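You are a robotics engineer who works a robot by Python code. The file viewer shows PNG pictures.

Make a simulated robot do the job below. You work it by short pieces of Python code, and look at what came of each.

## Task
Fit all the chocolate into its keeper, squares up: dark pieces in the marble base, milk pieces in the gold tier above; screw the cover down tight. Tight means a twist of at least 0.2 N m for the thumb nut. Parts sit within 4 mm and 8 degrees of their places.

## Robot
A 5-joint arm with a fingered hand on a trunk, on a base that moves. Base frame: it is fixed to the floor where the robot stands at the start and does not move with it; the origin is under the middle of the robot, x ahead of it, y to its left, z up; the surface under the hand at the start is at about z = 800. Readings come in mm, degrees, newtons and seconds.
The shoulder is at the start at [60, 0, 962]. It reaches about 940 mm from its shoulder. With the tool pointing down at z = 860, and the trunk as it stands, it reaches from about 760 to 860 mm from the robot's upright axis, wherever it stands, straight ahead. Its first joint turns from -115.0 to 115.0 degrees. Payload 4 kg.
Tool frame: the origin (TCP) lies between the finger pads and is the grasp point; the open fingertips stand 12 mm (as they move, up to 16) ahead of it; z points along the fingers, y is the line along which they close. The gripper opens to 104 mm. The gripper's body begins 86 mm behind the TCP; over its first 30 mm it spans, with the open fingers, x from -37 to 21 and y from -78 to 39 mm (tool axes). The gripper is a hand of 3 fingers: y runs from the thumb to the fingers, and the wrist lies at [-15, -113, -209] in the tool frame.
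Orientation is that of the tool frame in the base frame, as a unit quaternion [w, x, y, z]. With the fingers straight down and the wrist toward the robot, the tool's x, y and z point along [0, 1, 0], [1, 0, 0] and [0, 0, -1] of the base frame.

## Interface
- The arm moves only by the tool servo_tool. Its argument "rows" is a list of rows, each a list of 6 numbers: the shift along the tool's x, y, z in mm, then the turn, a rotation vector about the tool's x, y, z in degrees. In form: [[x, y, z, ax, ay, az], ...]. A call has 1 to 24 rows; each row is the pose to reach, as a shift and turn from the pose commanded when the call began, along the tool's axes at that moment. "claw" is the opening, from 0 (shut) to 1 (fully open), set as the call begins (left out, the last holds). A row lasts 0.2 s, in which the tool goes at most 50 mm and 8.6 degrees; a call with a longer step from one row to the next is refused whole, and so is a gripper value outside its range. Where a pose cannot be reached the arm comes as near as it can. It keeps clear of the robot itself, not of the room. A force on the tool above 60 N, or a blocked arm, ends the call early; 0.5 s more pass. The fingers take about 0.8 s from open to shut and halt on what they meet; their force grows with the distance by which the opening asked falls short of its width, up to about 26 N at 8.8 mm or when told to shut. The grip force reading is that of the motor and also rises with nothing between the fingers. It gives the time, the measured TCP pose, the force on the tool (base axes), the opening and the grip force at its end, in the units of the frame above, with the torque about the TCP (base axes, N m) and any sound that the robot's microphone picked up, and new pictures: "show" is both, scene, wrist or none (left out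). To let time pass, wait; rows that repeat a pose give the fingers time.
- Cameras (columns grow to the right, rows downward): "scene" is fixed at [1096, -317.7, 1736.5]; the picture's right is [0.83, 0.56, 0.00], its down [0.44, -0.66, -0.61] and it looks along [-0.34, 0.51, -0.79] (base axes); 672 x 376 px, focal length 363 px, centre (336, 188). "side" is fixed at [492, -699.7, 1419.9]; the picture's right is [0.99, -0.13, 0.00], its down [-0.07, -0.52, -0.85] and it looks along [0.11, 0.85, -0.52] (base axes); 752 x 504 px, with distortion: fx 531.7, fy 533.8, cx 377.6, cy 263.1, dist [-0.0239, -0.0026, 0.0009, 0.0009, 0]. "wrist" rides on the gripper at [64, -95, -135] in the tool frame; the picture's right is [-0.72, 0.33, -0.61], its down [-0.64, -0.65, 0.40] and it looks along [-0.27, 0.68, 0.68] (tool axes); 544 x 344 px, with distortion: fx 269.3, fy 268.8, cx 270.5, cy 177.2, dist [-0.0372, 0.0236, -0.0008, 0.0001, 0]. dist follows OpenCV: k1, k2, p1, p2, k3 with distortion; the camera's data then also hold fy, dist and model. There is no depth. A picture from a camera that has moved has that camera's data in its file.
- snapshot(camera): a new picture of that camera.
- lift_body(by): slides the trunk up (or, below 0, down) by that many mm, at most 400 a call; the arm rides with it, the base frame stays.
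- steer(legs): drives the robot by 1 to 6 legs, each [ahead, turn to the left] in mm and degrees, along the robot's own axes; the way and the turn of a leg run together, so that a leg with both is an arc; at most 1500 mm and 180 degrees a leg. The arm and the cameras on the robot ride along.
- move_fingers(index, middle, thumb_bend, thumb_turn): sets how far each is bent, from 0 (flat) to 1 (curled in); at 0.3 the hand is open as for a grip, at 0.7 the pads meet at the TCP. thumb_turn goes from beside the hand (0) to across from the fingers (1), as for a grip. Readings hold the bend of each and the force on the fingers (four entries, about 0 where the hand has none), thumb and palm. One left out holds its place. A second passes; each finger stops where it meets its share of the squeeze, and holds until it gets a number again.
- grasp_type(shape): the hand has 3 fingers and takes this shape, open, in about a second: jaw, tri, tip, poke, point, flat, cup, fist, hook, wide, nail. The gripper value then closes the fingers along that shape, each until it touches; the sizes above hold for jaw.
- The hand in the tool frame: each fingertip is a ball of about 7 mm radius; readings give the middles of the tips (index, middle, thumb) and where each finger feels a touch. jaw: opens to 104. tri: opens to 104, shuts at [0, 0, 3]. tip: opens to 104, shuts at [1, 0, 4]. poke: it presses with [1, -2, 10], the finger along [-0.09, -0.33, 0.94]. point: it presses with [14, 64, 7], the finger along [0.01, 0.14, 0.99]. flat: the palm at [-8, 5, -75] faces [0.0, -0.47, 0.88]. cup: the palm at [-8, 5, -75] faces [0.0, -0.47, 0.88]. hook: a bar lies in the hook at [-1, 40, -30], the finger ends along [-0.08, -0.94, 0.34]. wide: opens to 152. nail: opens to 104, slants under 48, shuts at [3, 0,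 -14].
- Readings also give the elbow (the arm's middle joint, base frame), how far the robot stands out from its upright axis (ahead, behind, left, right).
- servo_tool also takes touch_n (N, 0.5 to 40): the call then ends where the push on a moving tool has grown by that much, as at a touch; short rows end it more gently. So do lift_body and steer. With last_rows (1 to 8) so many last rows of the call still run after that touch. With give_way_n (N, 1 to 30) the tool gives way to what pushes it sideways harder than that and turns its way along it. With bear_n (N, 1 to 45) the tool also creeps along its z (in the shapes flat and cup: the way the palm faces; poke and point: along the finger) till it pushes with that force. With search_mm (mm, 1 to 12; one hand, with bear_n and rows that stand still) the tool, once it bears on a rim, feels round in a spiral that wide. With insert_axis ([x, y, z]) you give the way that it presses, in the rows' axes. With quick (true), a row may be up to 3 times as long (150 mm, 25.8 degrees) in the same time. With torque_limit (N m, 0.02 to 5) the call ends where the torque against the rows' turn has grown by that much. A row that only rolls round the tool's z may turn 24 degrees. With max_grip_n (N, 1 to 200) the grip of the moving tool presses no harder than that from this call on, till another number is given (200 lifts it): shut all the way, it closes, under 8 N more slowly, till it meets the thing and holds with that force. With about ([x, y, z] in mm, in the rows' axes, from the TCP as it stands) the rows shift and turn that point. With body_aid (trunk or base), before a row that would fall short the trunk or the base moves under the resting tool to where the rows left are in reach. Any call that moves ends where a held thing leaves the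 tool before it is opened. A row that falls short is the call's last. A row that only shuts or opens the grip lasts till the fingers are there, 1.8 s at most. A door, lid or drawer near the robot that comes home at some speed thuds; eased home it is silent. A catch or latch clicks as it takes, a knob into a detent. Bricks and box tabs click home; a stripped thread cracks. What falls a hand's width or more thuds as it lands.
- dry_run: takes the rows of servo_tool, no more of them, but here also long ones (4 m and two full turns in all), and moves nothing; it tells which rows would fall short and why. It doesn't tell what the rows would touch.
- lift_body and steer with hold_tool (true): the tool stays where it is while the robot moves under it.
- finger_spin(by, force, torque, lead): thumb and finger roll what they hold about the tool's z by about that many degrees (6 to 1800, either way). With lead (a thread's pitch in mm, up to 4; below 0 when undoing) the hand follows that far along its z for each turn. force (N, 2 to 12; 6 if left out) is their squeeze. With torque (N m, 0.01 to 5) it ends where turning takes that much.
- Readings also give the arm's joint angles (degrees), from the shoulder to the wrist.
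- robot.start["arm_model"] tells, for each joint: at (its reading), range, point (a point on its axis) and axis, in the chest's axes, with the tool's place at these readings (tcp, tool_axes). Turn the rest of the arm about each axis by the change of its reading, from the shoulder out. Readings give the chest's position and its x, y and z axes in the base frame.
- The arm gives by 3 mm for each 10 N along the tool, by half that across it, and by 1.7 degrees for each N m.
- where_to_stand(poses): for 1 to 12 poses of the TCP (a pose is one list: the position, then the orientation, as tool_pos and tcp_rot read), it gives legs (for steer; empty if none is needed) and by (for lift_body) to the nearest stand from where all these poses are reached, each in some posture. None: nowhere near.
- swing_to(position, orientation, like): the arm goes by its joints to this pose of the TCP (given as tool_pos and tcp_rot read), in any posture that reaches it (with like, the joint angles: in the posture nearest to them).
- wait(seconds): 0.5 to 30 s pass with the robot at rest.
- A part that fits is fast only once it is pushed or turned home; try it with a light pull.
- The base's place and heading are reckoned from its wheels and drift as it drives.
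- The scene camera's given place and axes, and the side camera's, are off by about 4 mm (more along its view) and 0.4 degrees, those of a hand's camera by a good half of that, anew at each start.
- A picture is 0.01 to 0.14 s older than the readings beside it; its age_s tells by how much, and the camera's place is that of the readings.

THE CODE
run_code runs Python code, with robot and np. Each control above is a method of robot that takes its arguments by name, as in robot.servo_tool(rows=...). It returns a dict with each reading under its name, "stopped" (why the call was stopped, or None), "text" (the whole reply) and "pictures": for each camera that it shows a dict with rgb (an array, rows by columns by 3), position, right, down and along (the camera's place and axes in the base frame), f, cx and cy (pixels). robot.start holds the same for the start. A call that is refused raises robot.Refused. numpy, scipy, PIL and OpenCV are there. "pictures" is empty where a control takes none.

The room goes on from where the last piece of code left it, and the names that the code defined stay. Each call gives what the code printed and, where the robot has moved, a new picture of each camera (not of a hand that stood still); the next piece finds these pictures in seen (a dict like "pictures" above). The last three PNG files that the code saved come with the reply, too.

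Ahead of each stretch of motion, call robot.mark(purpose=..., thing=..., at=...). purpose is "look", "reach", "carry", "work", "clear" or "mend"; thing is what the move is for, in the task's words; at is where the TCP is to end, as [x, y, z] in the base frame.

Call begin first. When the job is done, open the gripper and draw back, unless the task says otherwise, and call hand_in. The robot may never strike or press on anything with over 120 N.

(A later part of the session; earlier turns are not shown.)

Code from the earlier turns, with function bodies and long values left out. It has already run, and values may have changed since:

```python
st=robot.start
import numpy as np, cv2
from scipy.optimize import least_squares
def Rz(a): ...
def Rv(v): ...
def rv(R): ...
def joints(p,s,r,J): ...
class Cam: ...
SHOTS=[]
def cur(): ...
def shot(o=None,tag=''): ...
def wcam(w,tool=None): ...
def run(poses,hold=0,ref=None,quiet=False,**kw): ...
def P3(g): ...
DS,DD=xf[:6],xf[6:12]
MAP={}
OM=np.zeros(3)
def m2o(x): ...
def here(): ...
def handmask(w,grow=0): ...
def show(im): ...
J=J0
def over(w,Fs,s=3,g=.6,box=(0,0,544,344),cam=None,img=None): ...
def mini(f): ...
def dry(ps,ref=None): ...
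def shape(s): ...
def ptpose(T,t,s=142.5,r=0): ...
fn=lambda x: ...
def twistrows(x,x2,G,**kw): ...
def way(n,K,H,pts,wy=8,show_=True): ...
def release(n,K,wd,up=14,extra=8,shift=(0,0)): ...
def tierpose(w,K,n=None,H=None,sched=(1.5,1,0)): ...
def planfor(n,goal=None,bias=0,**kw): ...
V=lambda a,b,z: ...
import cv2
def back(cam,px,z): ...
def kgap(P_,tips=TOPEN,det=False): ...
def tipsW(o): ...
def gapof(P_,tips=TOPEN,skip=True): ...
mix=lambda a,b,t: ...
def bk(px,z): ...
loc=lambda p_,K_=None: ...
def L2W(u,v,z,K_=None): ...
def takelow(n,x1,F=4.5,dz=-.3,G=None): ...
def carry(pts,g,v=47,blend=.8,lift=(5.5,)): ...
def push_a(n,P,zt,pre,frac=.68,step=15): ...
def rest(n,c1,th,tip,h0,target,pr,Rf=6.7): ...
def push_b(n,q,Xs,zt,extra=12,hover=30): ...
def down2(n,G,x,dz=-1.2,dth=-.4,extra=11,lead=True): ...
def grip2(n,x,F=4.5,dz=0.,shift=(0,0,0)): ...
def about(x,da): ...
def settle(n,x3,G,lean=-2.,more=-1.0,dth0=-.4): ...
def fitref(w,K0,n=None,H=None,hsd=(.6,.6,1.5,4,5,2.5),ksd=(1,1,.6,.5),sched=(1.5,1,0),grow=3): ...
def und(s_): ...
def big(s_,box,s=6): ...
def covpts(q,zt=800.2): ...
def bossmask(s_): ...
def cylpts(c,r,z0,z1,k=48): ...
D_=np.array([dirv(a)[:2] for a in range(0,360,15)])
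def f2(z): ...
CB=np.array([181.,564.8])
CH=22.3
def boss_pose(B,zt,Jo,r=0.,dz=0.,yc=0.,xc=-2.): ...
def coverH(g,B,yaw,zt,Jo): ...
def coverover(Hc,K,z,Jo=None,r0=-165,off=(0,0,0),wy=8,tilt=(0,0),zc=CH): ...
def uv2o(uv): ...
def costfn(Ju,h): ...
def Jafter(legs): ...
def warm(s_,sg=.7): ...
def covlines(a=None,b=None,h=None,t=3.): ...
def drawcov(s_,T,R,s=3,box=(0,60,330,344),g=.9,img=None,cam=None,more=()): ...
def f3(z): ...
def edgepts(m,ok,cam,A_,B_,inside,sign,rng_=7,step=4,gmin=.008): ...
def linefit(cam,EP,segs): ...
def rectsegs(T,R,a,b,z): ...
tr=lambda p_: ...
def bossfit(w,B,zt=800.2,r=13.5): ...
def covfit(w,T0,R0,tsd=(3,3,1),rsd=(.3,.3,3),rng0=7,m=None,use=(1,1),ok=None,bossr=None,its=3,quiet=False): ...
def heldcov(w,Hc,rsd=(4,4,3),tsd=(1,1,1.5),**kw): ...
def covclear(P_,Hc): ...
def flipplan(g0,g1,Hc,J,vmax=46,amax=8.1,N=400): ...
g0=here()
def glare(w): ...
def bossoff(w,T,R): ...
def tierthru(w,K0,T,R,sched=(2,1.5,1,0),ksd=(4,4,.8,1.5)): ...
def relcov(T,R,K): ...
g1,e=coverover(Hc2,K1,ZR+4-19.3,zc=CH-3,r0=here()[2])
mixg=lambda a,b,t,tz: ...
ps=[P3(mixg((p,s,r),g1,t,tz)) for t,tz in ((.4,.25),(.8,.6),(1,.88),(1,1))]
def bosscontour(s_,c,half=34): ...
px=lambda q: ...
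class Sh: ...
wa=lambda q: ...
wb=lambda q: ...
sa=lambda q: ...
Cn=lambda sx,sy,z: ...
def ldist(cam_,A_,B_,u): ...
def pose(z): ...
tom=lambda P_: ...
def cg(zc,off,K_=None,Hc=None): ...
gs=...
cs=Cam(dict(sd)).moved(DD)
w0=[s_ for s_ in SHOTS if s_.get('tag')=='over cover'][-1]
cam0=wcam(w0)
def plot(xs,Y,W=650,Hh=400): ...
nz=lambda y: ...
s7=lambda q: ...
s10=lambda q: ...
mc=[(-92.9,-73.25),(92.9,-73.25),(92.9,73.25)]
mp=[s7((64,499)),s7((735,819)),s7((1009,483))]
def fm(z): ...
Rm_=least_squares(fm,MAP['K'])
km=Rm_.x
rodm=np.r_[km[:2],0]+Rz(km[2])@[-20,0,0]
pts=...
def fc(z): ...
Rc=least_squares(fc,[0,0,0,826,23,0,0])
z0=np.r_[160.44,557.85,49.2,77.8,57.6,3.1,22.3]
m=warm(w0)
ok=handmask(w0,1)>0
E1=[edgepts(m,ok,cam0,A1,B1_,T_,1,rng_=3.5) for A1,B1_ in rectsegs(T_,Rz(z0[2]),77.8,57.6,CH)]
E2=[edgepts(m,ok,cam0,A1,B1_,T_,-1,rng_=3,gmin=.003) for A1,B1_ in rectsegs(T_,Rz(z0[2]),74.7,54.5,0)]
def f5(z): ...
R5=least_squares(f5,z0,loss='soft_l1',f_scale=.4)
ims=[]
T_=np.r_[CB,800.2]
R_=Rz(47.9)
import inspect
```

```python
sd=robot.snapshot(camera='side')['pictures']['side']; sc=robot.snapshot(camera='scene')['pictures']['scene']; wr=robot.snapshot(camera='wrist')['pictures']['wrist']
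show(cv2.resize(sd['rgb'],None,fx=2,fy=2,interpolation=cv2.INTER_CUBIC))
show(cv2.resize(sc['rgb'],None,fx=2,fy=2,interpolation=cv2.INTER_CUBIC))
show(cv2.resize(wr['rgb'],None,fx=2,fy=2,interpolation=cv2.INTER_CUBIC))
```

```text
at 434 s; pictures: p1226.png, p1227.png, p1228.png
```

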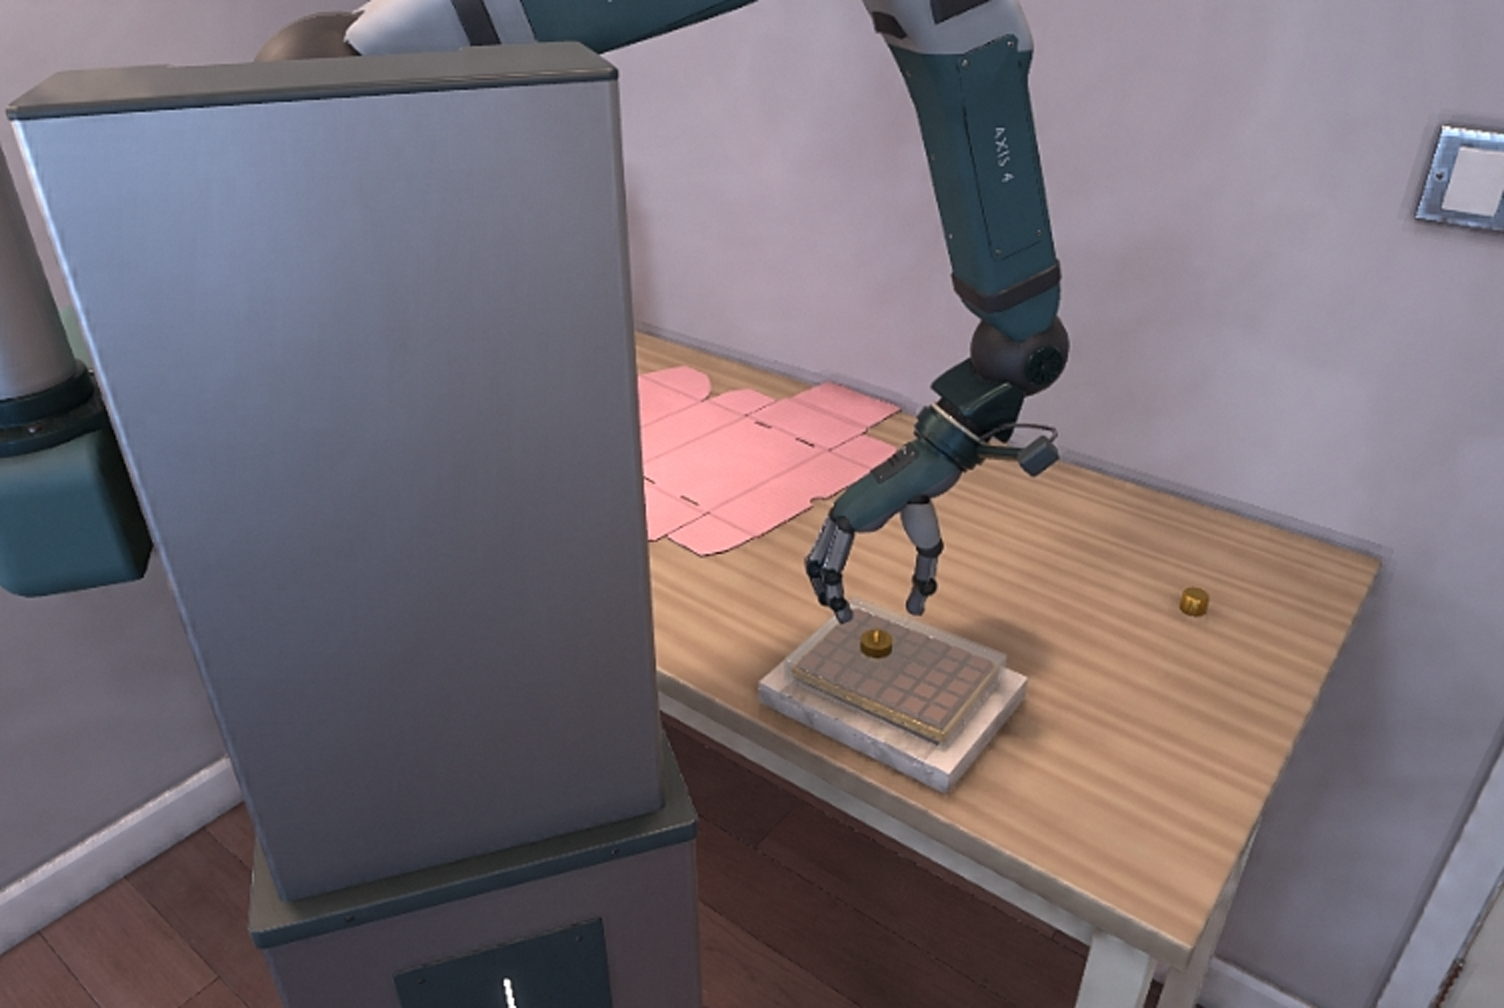

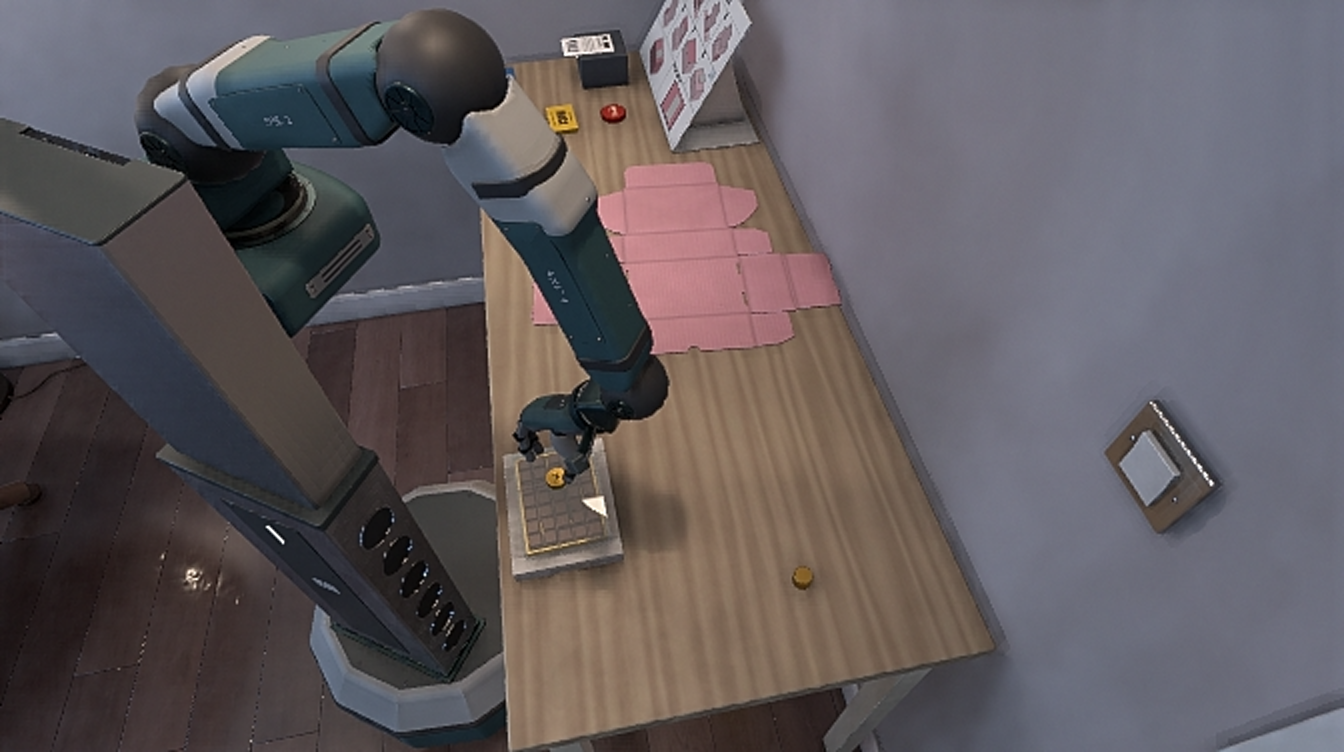

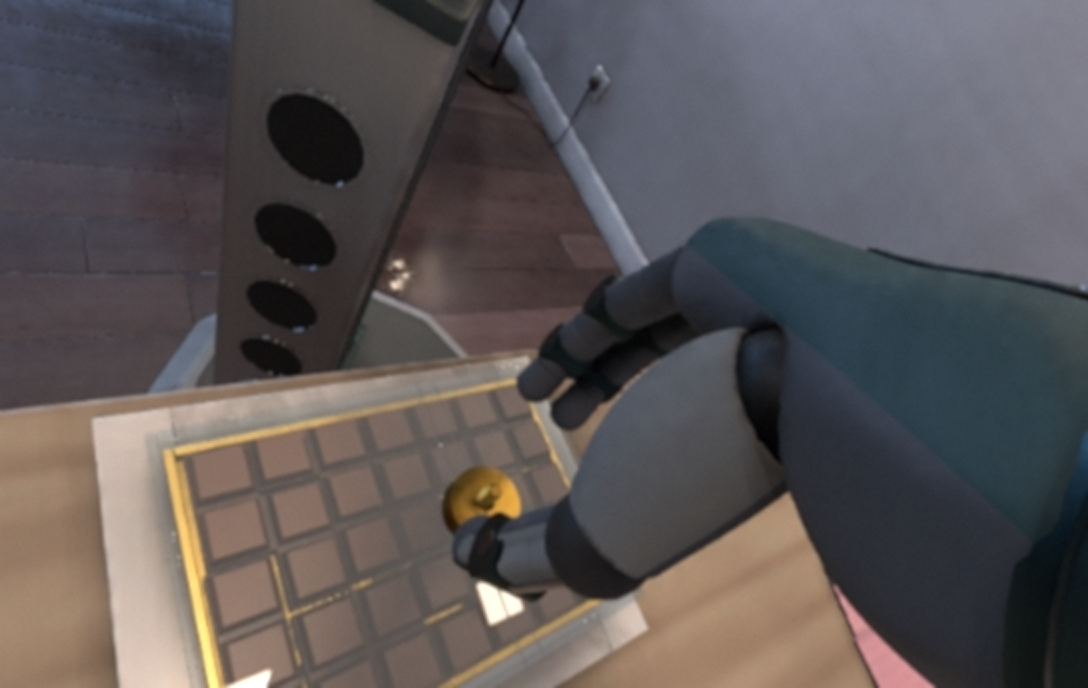

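```python
cs=Cam(dict(sd)).moved(DD); cc=Cam(dict(sc)).moved(DS)
a=cv2.resize(sd['rgb'][285:315,582:612],None,fx=20,fy=20,interpolation=cv2.INTER_CUBIC)
b=cv2.resize(sc['rgb'][274:304,386:416],None,fx=20,fy=20,interpolation=cv2.INTER_CUBIC)
show(np.hstack([a,b]))
print(MAP['nut'], cs.uv(np.array([[1028,98,810.]])), cc.uv(np.array([[1028,98,810.]])))
for z in (805,810,815):
    print(z,cs.onz((597,300.3),z),cc.onz((401,288.5),z))
print(mini(cylpts)); print(mini(over)); print(mini(m2o))
```

```text
[1028.   98.    0.] [[595.50404102 299.49819929]] [[399.75444424 287.1369262 ]]
805 [[1034.02900938  101.53421025  805.        ]] [[1032.1569576   98.7074345  805.       ]]
810 [[1029.64175852   95.03760028  810.        ]] [[1032.50018416   96.47943813  810.        ]]
815 [[1025.25450766   88.54099031  815.        ]] [[1032.84341072   94.25144175  815.        ]]
np .linspace|self 0 2 np .pi * k False ('endpoint',) call4 =>t; np .vstack|self z0, z1 build_tuple2 get_iter z swap build_list0 swap get_iter for_iter =>z; np .c_ c 0 [] r np .cos|self t call1 * + c 1 [] r np .sin|self t call1 * + np .full|self k, z call2 build_tuple3 [] list_append jump_backward end_for swap =>z; call1 return_value swap swap =>z; reraise
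crop img pop_jump_if_no undist w call1 jump_forward img .clip|self 0 255 call2 .astype|self np .uint8 call1 box, s g call4 .copy|self call0 =>im, cam; to_bool pop_jump_if_tr wcam w call1 =>cam; Fs get_iter for_iter unpack_sequenc =>F, col; F get_iter for_iter unpack_sequenc =>v, k; np .array|self cam .uv|self np .array|self v call1 call1 call1 =>q, q; None None : None 2 : build_tuple2 [] box None 2 : - 0.5 + s * 0.5 - =>q; cv2 .polylines|self im np .round|self q call1 .astype|self np .int32 call1 build_list1 True col 1 call5 jump_backward end_for jump_backward end_for im return_value
np .r_ Rz OM 2 [] call1 np .r_ x None 2 : 0 build_tuple2 [] @ None 2 : OM None 2 : + x 2 [] OM 2 [] + build_tuple2 [] return_value
at 434 s; pictures: p1229.png
```

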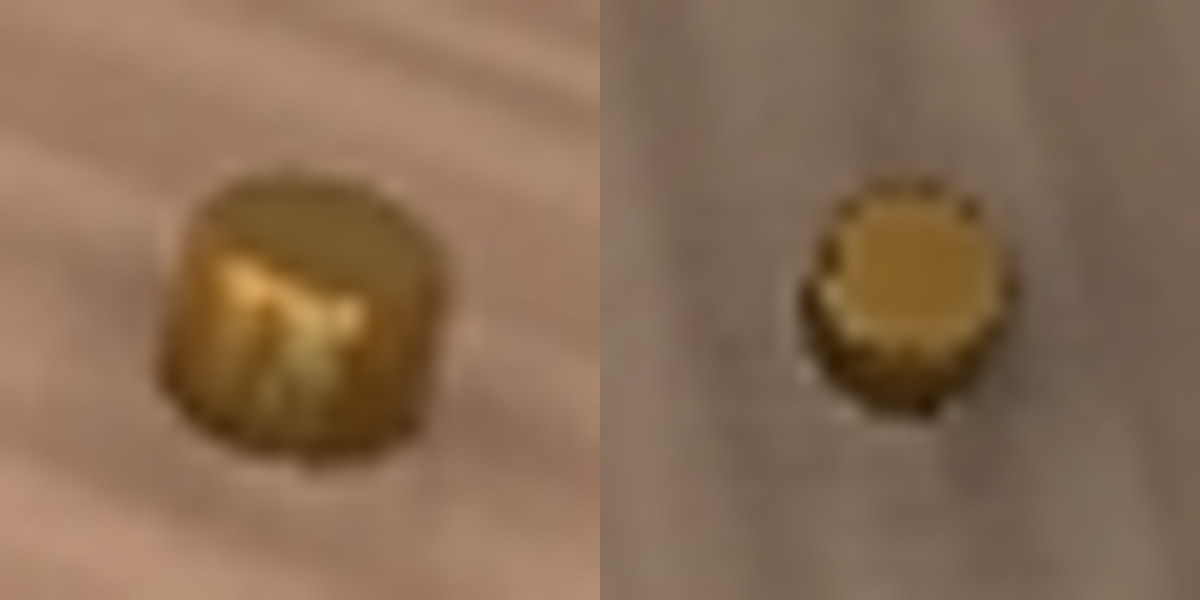

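```python
a=cv2.resize(sd['rgb'][305:335,423:453],None,fx=20,fy=20,interpolation=cv2.INTER_CUBIC)
b=cv2.resize(sc['rgb'][224:254,263:293],None,fx=20,fy=20,interpolation=cv2.INTER_CUBIC)
show(np.hstack([a,b]))
for z in (853,855,857,860):
    print(z,m2o(np.r_[cs.onz((438,321.3),z)[:2],0]),m2o(np.r_[cc.onz((277.6,238.6),z)[:2],0]))
NUT=m2o(np.array([1031,97,0.]))[:2]; print(NUT)
g0=here(); g1=(np.r_[NUT,852.],142.5,0.)
ps,gs=flipplan(g0,g1,None,J)
print(len(ps))
for g in gs: print(g[0].round(0),round(g[1],1),round(g[2],1),np.round(joints(*g,J),0))
print(dry(ps))
```

```text
Traceback (most recent call last):
  File "code369", line 6, in <module>
    print(z,m2o(np.r_[cs.onz((438,321.3),z)[:2],0]),m2o(np.r_[cc.onz((277.6,238.6),z)[:2],0]))
                ~~~~~^^^^^^^^^^^^^^^^^^^^^^^^^^^^^
ValueError: all the input arrays must have same number of dimensions, but the array at index 0 has 2 dimension(s) and the array at index 1 has 1 dimension(s)
at 434 s; pictures: p1230.png
```

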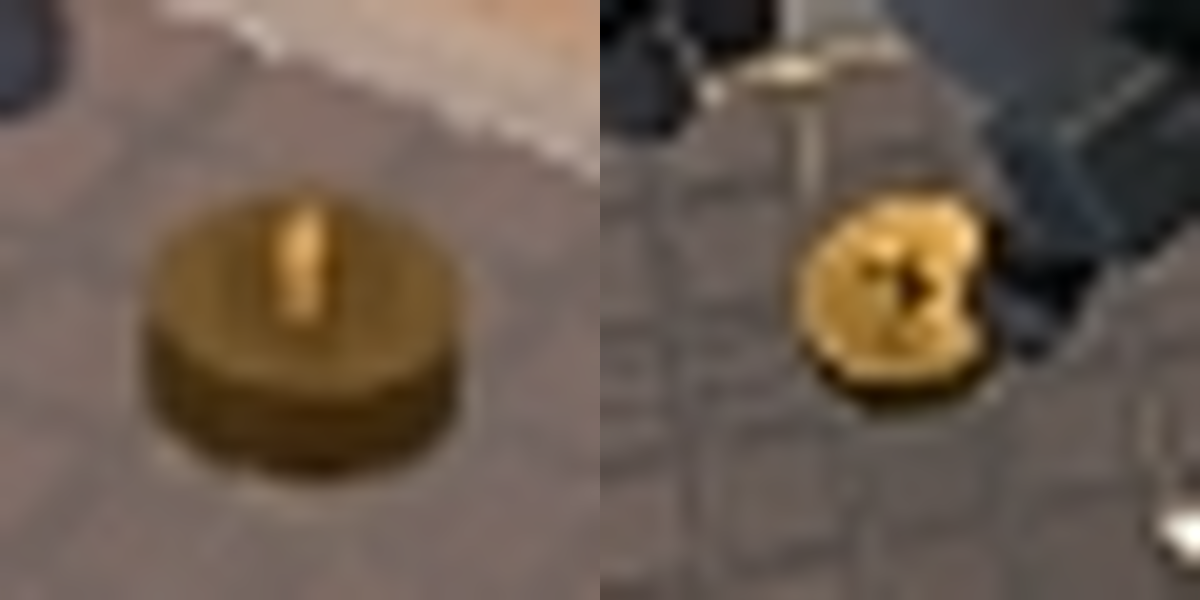

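```python
for z in (853,855,857,860):
    print(z,m2o(np.r_[cs.onz((437.7,321.3),z)[0,:2],0]),m2o(np.r_[cc.onz((277.8,238.9),z)[0,:2],0]))
NUT=m2o(np.array([1031,97,0.]))[:2]; print(NUT)
g0=here(); g1=(np.r_[NUT,852.],142.5,0.)
ps,gs=flipplan(g0,g1,None,J)
print(len(ps))
for g in gs: print(g[0].round(0),round(g[1],1),round(g[2],1),np.round(joints(*g,J),0))
print(dry(ps))
```

```text
853 [678.50972253  26.88160102   2.92      ] [677.34549682  25.67444593   2.92      ]
855 [677.95144047  24.33185678   2.92      ] [678.31234331  24.97300086   2.92      ]
857 [677.39315842  21.78211255   2.92      ] [679.2791898   24.27155578   2.92      ]
860 [676.55573533  17.95749619   2.92      ] [680.72945954  23.21938816   2.92      ]
[1017.41548145  125.10379846]
25
[686.  25. 918.] 217.5 -160.6 [  15.   61.   97.   59. -161.]
[703.  30. 926.] 215.7 -152.4 [  15.   61.   95.   60. -152.]
[719.  35. 930.] 213.4 -144.5 [  16.   61.   93.   60. -145.]
[734.  39. 931.] 210.6 -136.8 [  16.   61.   91.   59. -137.]
[749.  44. 932.] 207.3 -129.4 [  17.   61.   89.   57. -129.]
[763.  48. 932.] 203.3 -122.0 [  17.   61.   89.   54. -122.]
[776.  52. 931.] 199.3 -115.2 [  17.   61.   88.   50. -115.]
[788.  56. 930.] 195.0 -108.8 [  17.   61.   88.   46. -109.]
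[801.  60. 928.] 190.3 -102.3 [  17.   60.   89.   41. -102.]
[813.  63. 927.] 185.7 -96.2 [ 17.  60.  90.  36. -96.]
[825.  67. 924.] 180.9 -90.0 [ 16.  59.  90.  31. -90.]
[837.  70. 921.] 176.1 -83.8 [ 16.  59.  91.  26. -84.]
[849.  74. 918.] 171.4 -77.6 [ 16.  60.  92.  20. -78.]
[861.  78. 915.] 166.9 -71.4 [ 16.  60.  92.  15. -71.]
[873.  81. 911.] 162.8 -65.2 [ 15.  61.  92.  10. -65.]
[886.  85. 907.] 158.8 -58.6 [ 15.  61.  91.   6. -59.]
[899.  89. 903.] 155.3 -52.1 [ 15.  63.  90.   2. -52.]
[912.  93. 898.] 152.1 -45.2 [ 14.  64.  89.  -1. -45.]
[926.  97. 892.] 149.2 -38.1 [ 14.  66.  87.  -3. -38.]
[941. 102. 886.] 146.9 -30.8 [ 14.  68.  84.  -5. -31.]
[956. 106. 880.] 145.1 -23.5 [ 13.  70.  81.  -6. -23.]
[971. 111. 874.] 143.7 -16.0 [ 13.  73.  77.  -6. -16.]
[987. 116. 866.] 142.9 -8.4 [13. 76. 72. -4. -8.]
[1005.  121.  857.] 142.5 -0.7 [12. 79. 65. -2. -1.]
[1017.  125.  852.] 142.5 0.0 [12. 82. 60.  1.  0.]
every row is in reach
fingertips at the last pose, as now bent (base frame): [[1033.0, 134.0, 851.0], [1037.0, 118.0, 852.0], [976.0, 113.0, 852.0]]
at 434 s; pictures: scene, wrist, side
```

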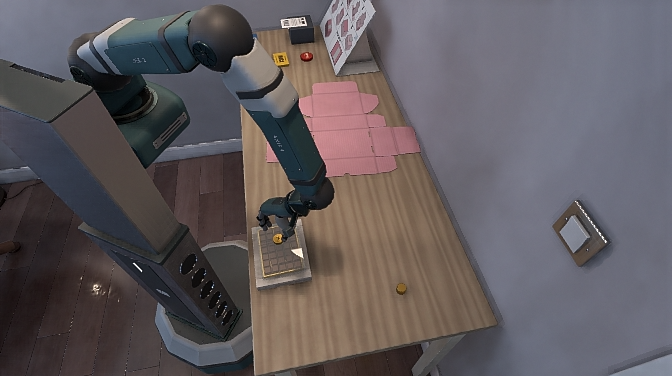

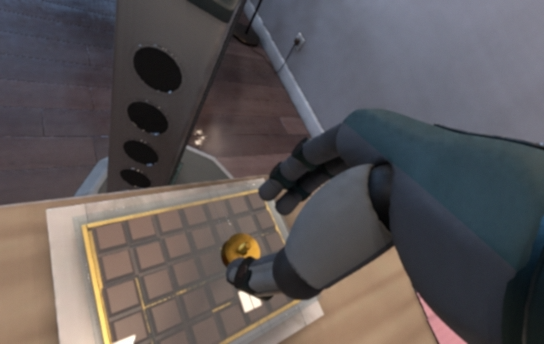

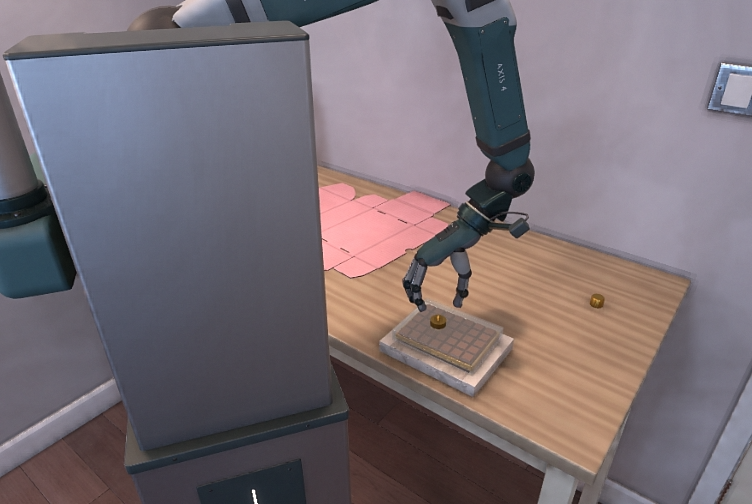

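```python
for z in (872,880,900,915):
    print(z,np.round(joints(np.array([677,24.4,z]),142.5,0,J),1))
g1=(np.r_[NUT,848.],142.5,0.)
ps,gs=flipplan(here(),g1,None,J,amax=8.42)
print(len(ps), max(np.linalg.norm(rv(a[1].T@b[1])) for a,b in zip([cur()]+ps,ps)))
print(ps[0])
```

```text
872 [  8.4  63.1 136.5 -57.1   0. ]
880 [  8.4  61.5 137.5 -56.6   0. ]
900 [  8.4  57.5 140.  -54.9   0. ]
915 [  8.4  54.3 141.7 -53.5   0. ]
24 8.64217791333979
(array([685.95434613,  24.67520706, 917.44875311]), array([[-0.01457858, -0.99975573,  0.01661188],
       [-0.97918516,  0.01091098, -0.20267552],
       [ 0.20244476, -0.01922083, -0.97910504]]))
at 434 s; pictures: none, as the robot has not moved
```

```python
robot.mark(purpose='reach',thing='thumb nut',at=[round(float(x),1) for x in np.r_[NUT,816.]])
shape('tip')
ps,gs=flipplan(here(),g1,None,J,amax=8.42,N=3000)
mx=max(np.linalg.norm(rv(a[1].T@b[1])) for a,b in zip([cur()]+ps,ps)); print(len(ps),mx)
if mx>8.58: ps,gs=flipplan(here(),g1,None,J,amax=8.1,N=3000)
o=run(ps,claw=0.58)
w=shot(None,'above nut')
print(here(),st['tool_pos'],st['fingertips'],st['joint angles'])
```

```text
t=434.9 tip None 96.9 [[0.1, 57.6, 3.6], [-9.3, -4.5, -44.1], [-0.7, -57.5, 1.8]] [0.32, 0.91, 0.33, 0.98] [676.8  20.7 899. ]
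24 8.292803568853271
t=441.4 at [1017.5  125.5  847.9] rd-cmd [array([-0.1,  0.9, -0.9]), array([ 0.3, -0. ,  0.7])] [-0.25 -0.04  0.42] F [0.3, -1.0, -0.1] w 60.6 grip 0.1
(array([1017.47090622,  125.451679  ,  847.92448176]), np.float64(142.5236404225699), -0.4518978011606563) [1017.3, 126.0, 847.1] [[-0.1, 37.5, 4.1], [-9.2, -3.7, -47.1], [0.8, -37.6, 2.6]] [91.6, 82.8, 0.0, 59.1, 0.0, 0.7, -0.4]
at 441 s; pictures: scene, wrist, side
```

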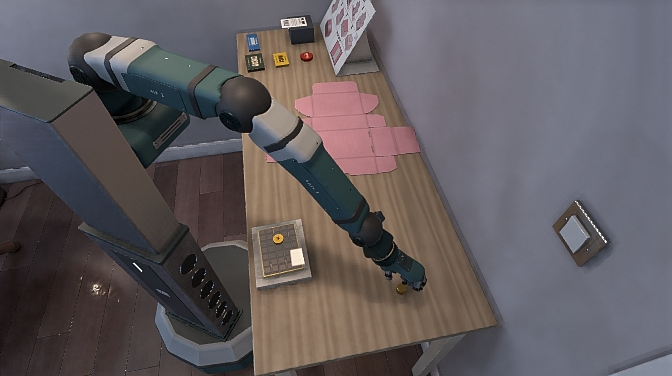

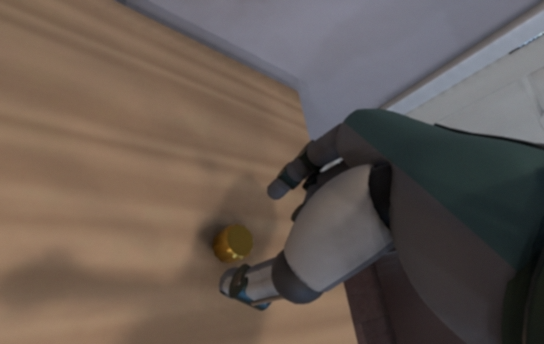

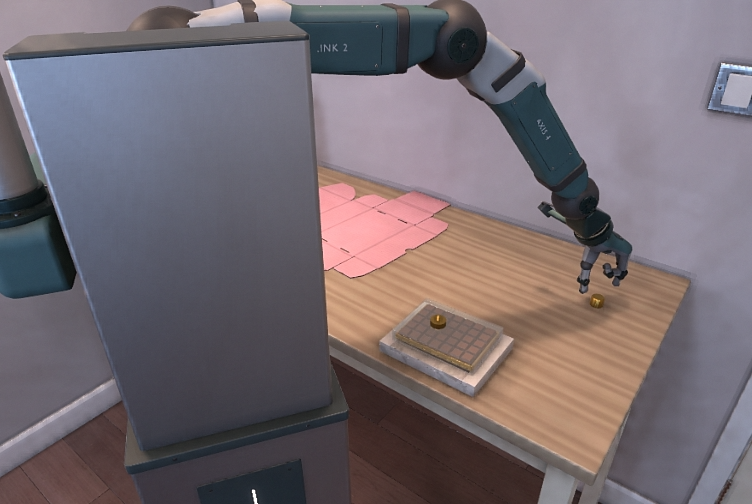

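```python
def circ(c,r,z,k=36):
    t=np.linspace(0,2*np.pi,k,endpoint=False); return np.c_[c[0]+r*np.cos(t),c[1]+r*np.sin(t),np.full(k,z)]
F=[(circ(NUT,13,800),0),(circ(NUT,13,817),0),(circ(NUT,11,819),0)]
im0=over(w,[],s=12,g=0.7,box=(200,210,270,280))
im1=over(w,[(F,(0,255,0))],s=12,g=0.7,box=(200,210,270,280))
show(np.hstack([im0,im1]))
print(mini(bosscontour)); print(mini(warm)); print(mini(und)); print(D_.shape)
```

```text
warm s_ 0.5 call2 =>m; int c 0 [] call1 int c 1 [] call1 =>y_, x_; max x_, half - 0 call2 max y_, half - 0 call2 =>y0_, x0_; cv2 .resize|self m, y0_ y_, half + : x0_, x_ half + : build_tuple2 [] None 4 4 cv2 .INTER_CUBIC ('fx', 'fy', 'interpolation') call5 =>sub; 0.3 =>th; cv2 .findContours|self sub, th > .astype|self np .uint8 call1 cv2 .RETR_EXTERNAL cv2 .CHAIN_APPROX_NONE call3 0 [] =>cs; max cs cv2 .contourArea ('key',) call2 None None : 0 build_tuple2 [] =>cc; cc 0.5 + 4 / 0.5 - x0_, y0_ build_list2 + return_value
cv2 .GaussianBlur|self und s_ call1 .astype|self np .float32 call1 (0, 0) sg call3 =>a, a; (Ellipsis, 0) [] a (Ellipsis, 2) [] - a .sum|self -1 call1 1 + / return_value
np .array|self over s_ build_list0 1 1.0 ('g',) call4 call1 return_value
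(24, 2)
at 441 s; pictures: p1231.png
```

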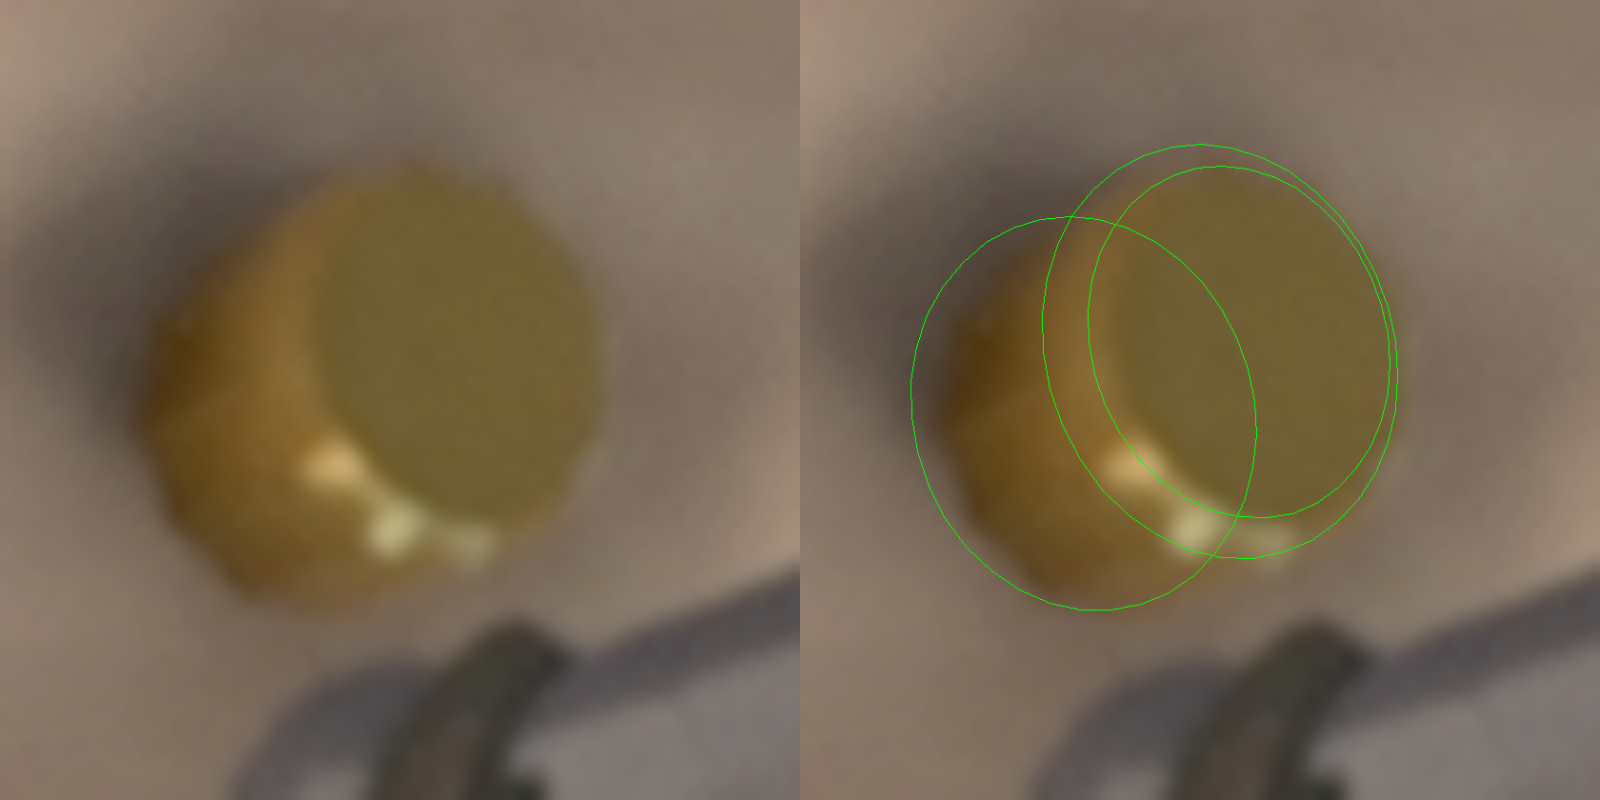

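```python
from scipy.optimize import least_squares
def nutcontour(s_,c,half=32,th=None):
    a=cv2.GaussianBlur(und(s_).astype(np.float32),(0,0),0.5)
    m=(a[...,0]+a[...,1]-2*a[...,2])/(a.sum(-1)+1)
    x0,y0=int(c[0])-half,int(c[1])-half
    sub=cv2.resize(m[y0:y0+2*half,x0:x0+2*half],None,fx=4,fy=4,interpolation=cv2.INTER_CUBIC)
    cs_=cv2.findContours((sub>(th or 0.33)).astype(np.uint8),cv2.RETR_EXTERNAL,cv2.CHAIN_APPROX_NONE)[0]
    k=max(cs_,key=cv2.contourArea)[:,0]
    return (k+.5)/4-.5+[x0,y0],sub
ct,sub=nutcontour(w,(233,244))
print(np.round(sub[128,::8],2))
cam=wcam(w)
def nutpts(c,z0,R=12.6,H=19.,ch=1.8):
    return np.vstack([circ(c,R,z0),circ(c,R,z0+H-ch),circ(c,R-ch,z0+H)])
for th in (0.28,0.33,0.38):
    ct,_=nutcontour(w,(233,244),th=th)
    h=(ct@D_.T).max(0)
    f=lambda x:(cam.uv(nutpts(x[:2],800,x[2],x[3]))@D_.T).max(0)-h
    r=least_squares(f,[*NUT,12.6,19]); print(th,r.x.round(2),np.std(r.fun).round(2))
ct,_=nutcontour(w,(233,244),th=0.33); h=(ct@D_.T).max(0); r=least_squares(f,[*NUT,12.6,19]); x=r.x
F=[(circ(x,x[2],800),0),(circ(x,x[2],800+x[3]-1.8),0),(circ(x,x[2]-1.8,800+x[3]),0)]
show(over(w,[(F,(0,255,0))],s=12,g=0.7,box=(200,210,270,280)))
T=cur(); print(T[1].T@(np.r_[x[:2],812]-T[0]))
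```

```text
[0.18 0.19 0.18 0.19 0.2  0.27 0.53 0.75 0.75 0.71 0.68 0.64 0.6  0.58 0.58 0.54 0.53 0.53 0.53 0.53 0.52 0.53 0.52 0.52 0.53 0.48 0.31 0.21 0.2  0.2  0.2
 0.19]
0.28 [1017.99  123.68   13.15   18.23] 0.26
0.33 [1017.89  123.8    12.67   18.32] 0.21
0.38 [1017.71  123.91   12.24   18.55] 0.2
[-1.54026845 -0.24695539 35.93085032]
at 441 s; pictures: p1232.png
```

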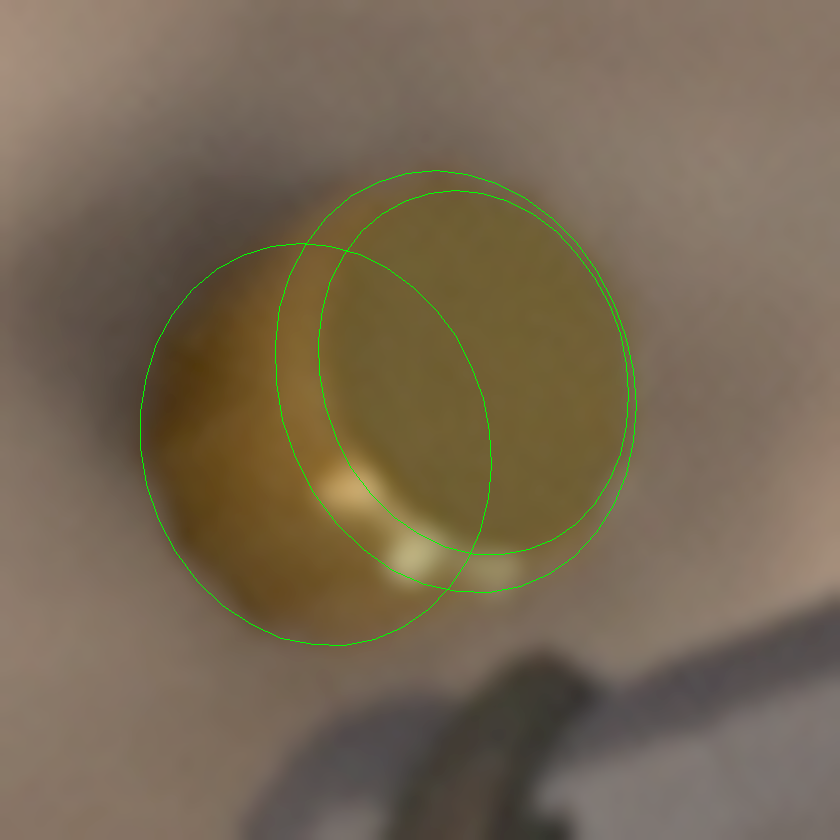

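```python
NUT=x[:2].copy()
g=ptpose(np.r_[NUT,810.7],(0.2,-0.5,3.8))
print(g)
p0=here()[0]
ps=[P3((np.r_[p0[:2]+(g[0][:2]-p0[:2])*a,z],142.5,0.)) for a,z in ((.6,838),(1,826),(1,818),(1,g[0][2]))]
o=run(ps,claw=0.37)
w=shot(None,'around nut')
print(here(),st['tool_pos'],st['fingertips'],st['finger forces'])
F=[(circ(NUT,12.6,800),0),(circ(NUT,12.6,816.6),0),(circ(NUT,10.8,818.4),0)]
show(np.hstack([over(w,[],s=9,g=0.7,box=(210,180,300,290)),over(w,[(F,(0,255,0))],s=9,g=0.7,box=(210,180,300,290))]))
```

```text
(array([1018.38953108,  123.70827771,  814.50405539]), 142.5, 0)
t=442.7 at [1017.6  123.7  814.4] rd-cmd [array([-1.5, -0.2, -1. ]), array([-1.5,  0.1,  0.5])] [-0.02  0.04  0.11] F [-0.2, 0.1, 0.3] w 35.7 grip 0.0
(array([1017.62734995,  123.66979978,  814.37773608]), np.float64(142.54999616408753), -0.09483652795802361) [1016.9, 123.5, 813.5] [[0.0, 24.3, 4.1], [-9.2, -3.7, -47.1], [0.0, -25.8, 3.5]] [0.1, 0.0, 0.0, 0.0, 0.0, 0.0]
at 443 s; pictures: scene, wrist, side, p1233.png
```

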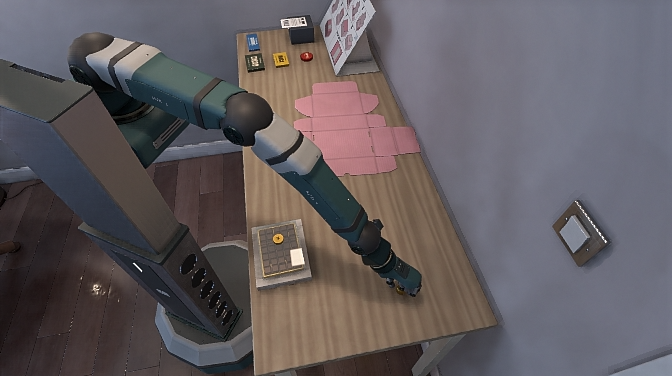

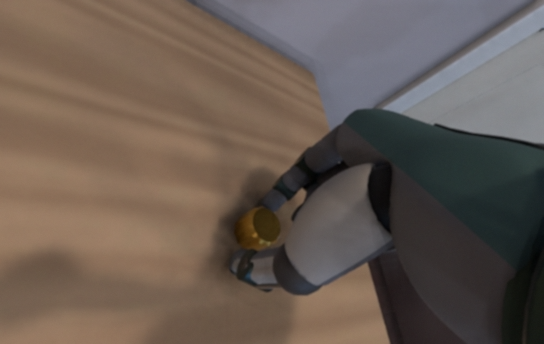

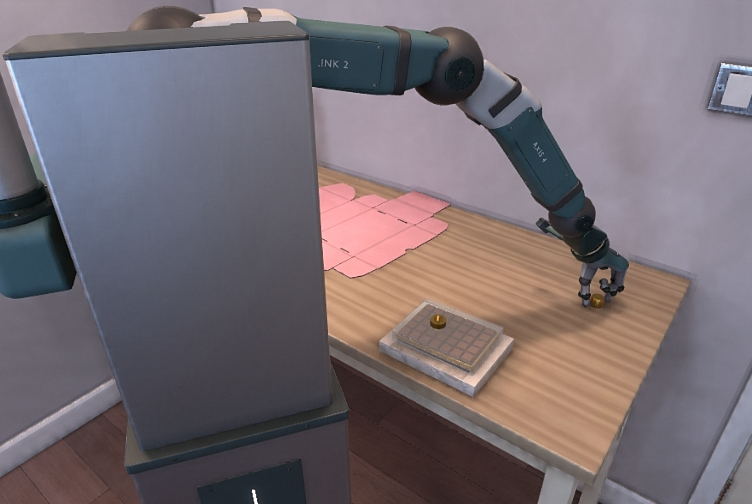

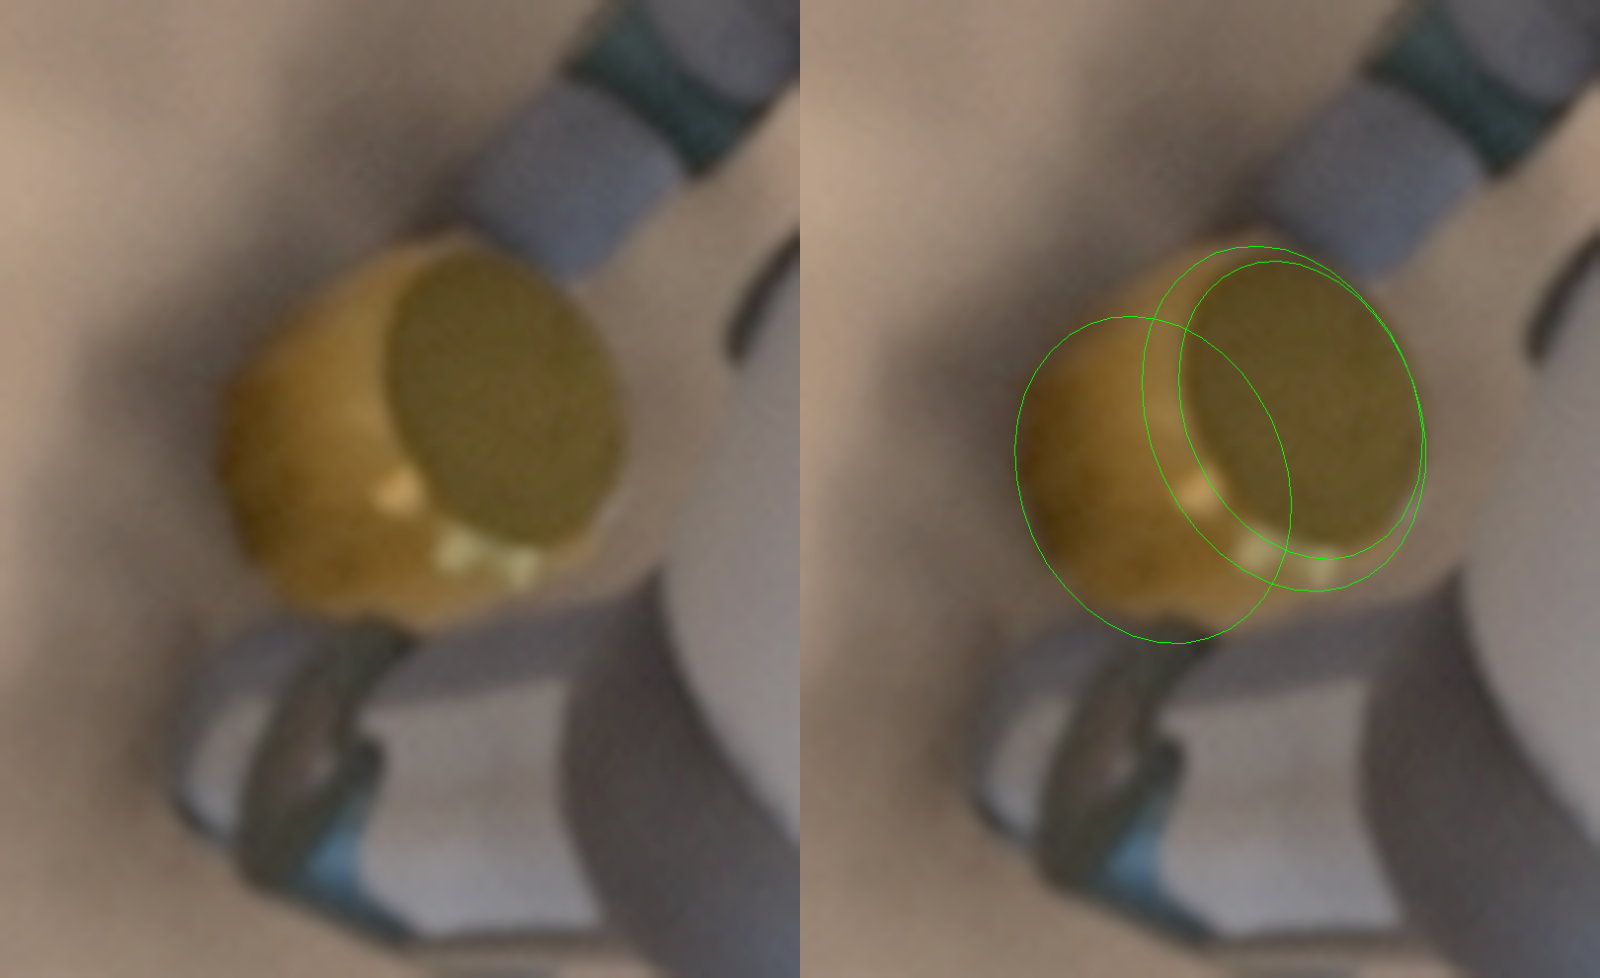

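```python
cam=wcam(w)
for th in (0.3,0.34,0.38):
    ct,_=nutcontour(w,(257,228),th=th); h=(ct@D_.T).max(0)
    f=lambda x:(cam.uv(nutpts(x[:2],800,x[2],x[3]))@D_.T).max(0)-h
    r=least_squares(f,[*NUT,12.6,19],loss='soft_l1',f_scale=.3); T=cur(); print(th,r.x.round(2),np.std(r.fun).round(2),(T[1].T@(np.r_[r.x[:2],810.5]-T[0])).round(2))
print(w.keys()); print(mini(wcam))
sd=robot.snapshot(camera='side')['pictures']['side']
show(cv2.resize(sd['rgb'][265:325,570:640],None,fx=14,fy=14,interpolation=cv2.INTER_CUBIC))
```

```text
0.3 [1018.12  124.48   12.93   18.71] 0.46 [0.69 0.63 3.88]
0.34 [1017.77  124.56   12.41   19.16] 0.47 [0.84 0.3  3.88]
0.38 [1017.66  124.64   12.07   19.33] 0.44 [0.94 0.22 3.88]
dict_keys(['position', 'right', 'down', 'along', 'f', 'cx', 'cy', 'fy', 'dist', 'model', 'age_s', 'rgb', 'tool', 'tips', 'width', 'tag', 'stand', 'und'])
tool to_bool pop_jump_if_tr w 'tool' [] unpack_sequenc =>p, R; Cam w, p R PC @ + R MC @ .T call3 .moved|self DM call1 return_value
at 443 s; pictures: p1234.png
```

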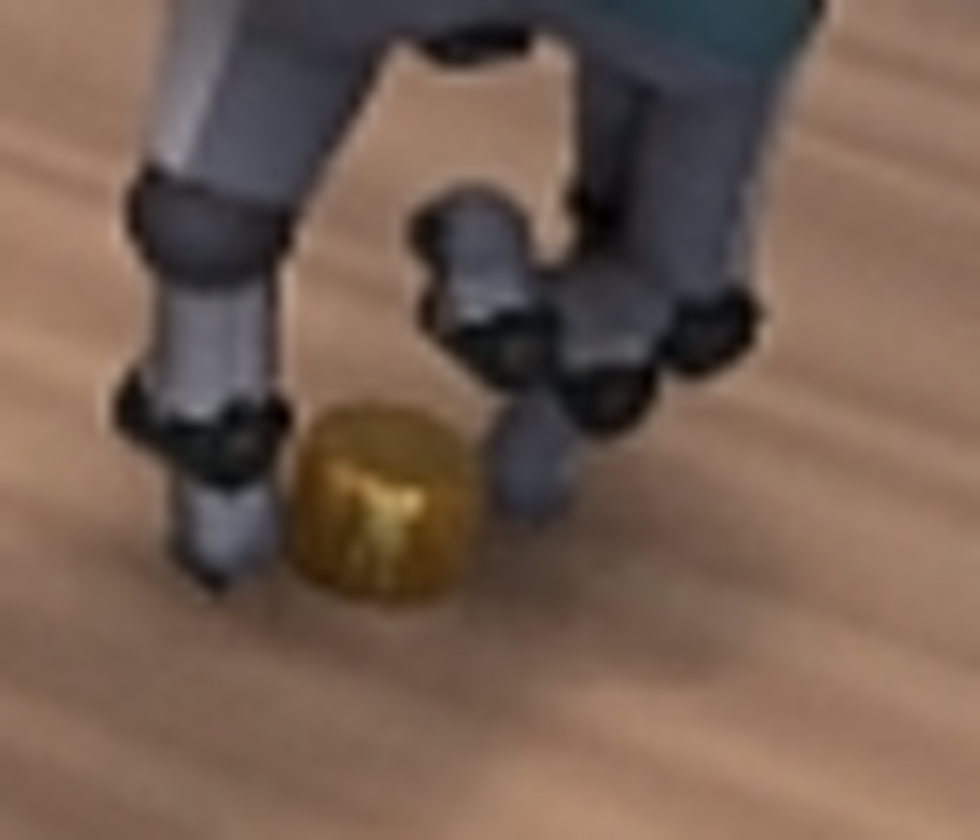

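```python
T=cur(); p=T[0]+T[1]@np.array([0.6,0.9,0.]); p[2]=814.6
o=run([P3((p,142.5,0.))],hold=3,claw=0,max_grip_n=10)
w=shot(None,'nut gripped')
print(here(),st['tool_pos'],st['fingertips'],st['finger forces'],st['width'],st['finger_force'])
print(st['text'][:1500])
cam=wcam(w)
ct,_=nutcontour(w,(257,228),th=.34); h=(ct@D_.T).max(0)
f=lambda x:(cam.uv(nutpts(x[:2],800,12.5,18.6))@D_.T).max(0)-h
r=least_squares(f,[*NUT],loss='soft_l1',f_scale=.3); T=cur(); print(r.x.round(2),np.std(r.fun).round(2),(T[1].T@(np.r_[r.x[:2],810.5]-T[0])).round(2))
F=[(circ(r.x,12.5,800),0),(circ(r.x,12.5,816.8),0),(circ(r.x,10.7,818.6),0)]
show(np.hstack([over(w,[],s=9,g=0.7,box=(210,180,300,290)),over(w,[(F,(0,255,0))],s=9,g=0.7,box=(210,180,300,290))]))
```

```text
t=444.0 at [1018.2  124.2  814.5] rd-cmd [array([-0.2, -0.9,  0.1]), array([-1. , -0.3, -0.5])] [-0.03 -0.    0.05] F [0.2, 0.8, -0.3] w 21.5 grip 10.3
['mean force: [-0.04, -0.15, 0.43]', 'touch: [[2.2, 11.4, 4.3], -, [-1.0, -13.9, 2.1]]']
(array([1018.16888264,  124.2267333 ,  814.52993014]), np.float64(142.50884352807805), -0.0726053915332058) [1018.2, 123.5, 814.7] [[1.2, 15.3, 3.9], [-9.3, -3.6, -51.3], [0.1, -18.9, 3.0]] [9.3, 0.1, 0.1, 0.1, 9.3, 0.0] 21.5 10.3
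time_s: 444.0
tool_pos: [1018.2, 123.5, 814.7]
tcp_rot: [0.004, 0.626, 0.78, 0.002]
force: [0.2, 0.8, -0.3]
mean force: [-0.04, -0.15, 0.43]
torque: [0.03, 0.03, -0.03]
width: 21.5
finger_force: 10.3
shape: tip
bend: [0.64, 0.95, 0.61, 1.0]
finger forces: [9.3, 0.1, 0.1, 0.1, 9.3, 0.0]
fingertips: [[1.2, 15.3, 3.9], [-9.3, -3.6, -51.3], [0.1, -18.9, 3.0]]
touch: [[2.2, 11.4, 4.3], -, [-1.0, -13.9, 2.1]]
joint angles: [91.8, 88.8, 0.0, 52.7, 0.0, 1.1, -0.2]
elbow: [664.5, 29.7, 1277.0]
joints allow a turn about the tool's z of: [0.0, 0.0]
trunk travel left (down, up): [-820.0, 170.0]
robot x, y, heading: [348.9, -103.2, 104.2]
stands out: [286.0, 286.0, 326.0, 748.0]
chest position: [348.2, -100.7, 1306.7]
chest axes: [[-0.2454, 0.9694, 0.0], [-0.9694, -0.2454, 0.0002], [0.0002, 0.0, 1.0]]
[1017.44  124.75] 2.06 [ 0.67 -0.63  4.02]
at 444 s; pictures: scene, wrist, side, p1235.png
```

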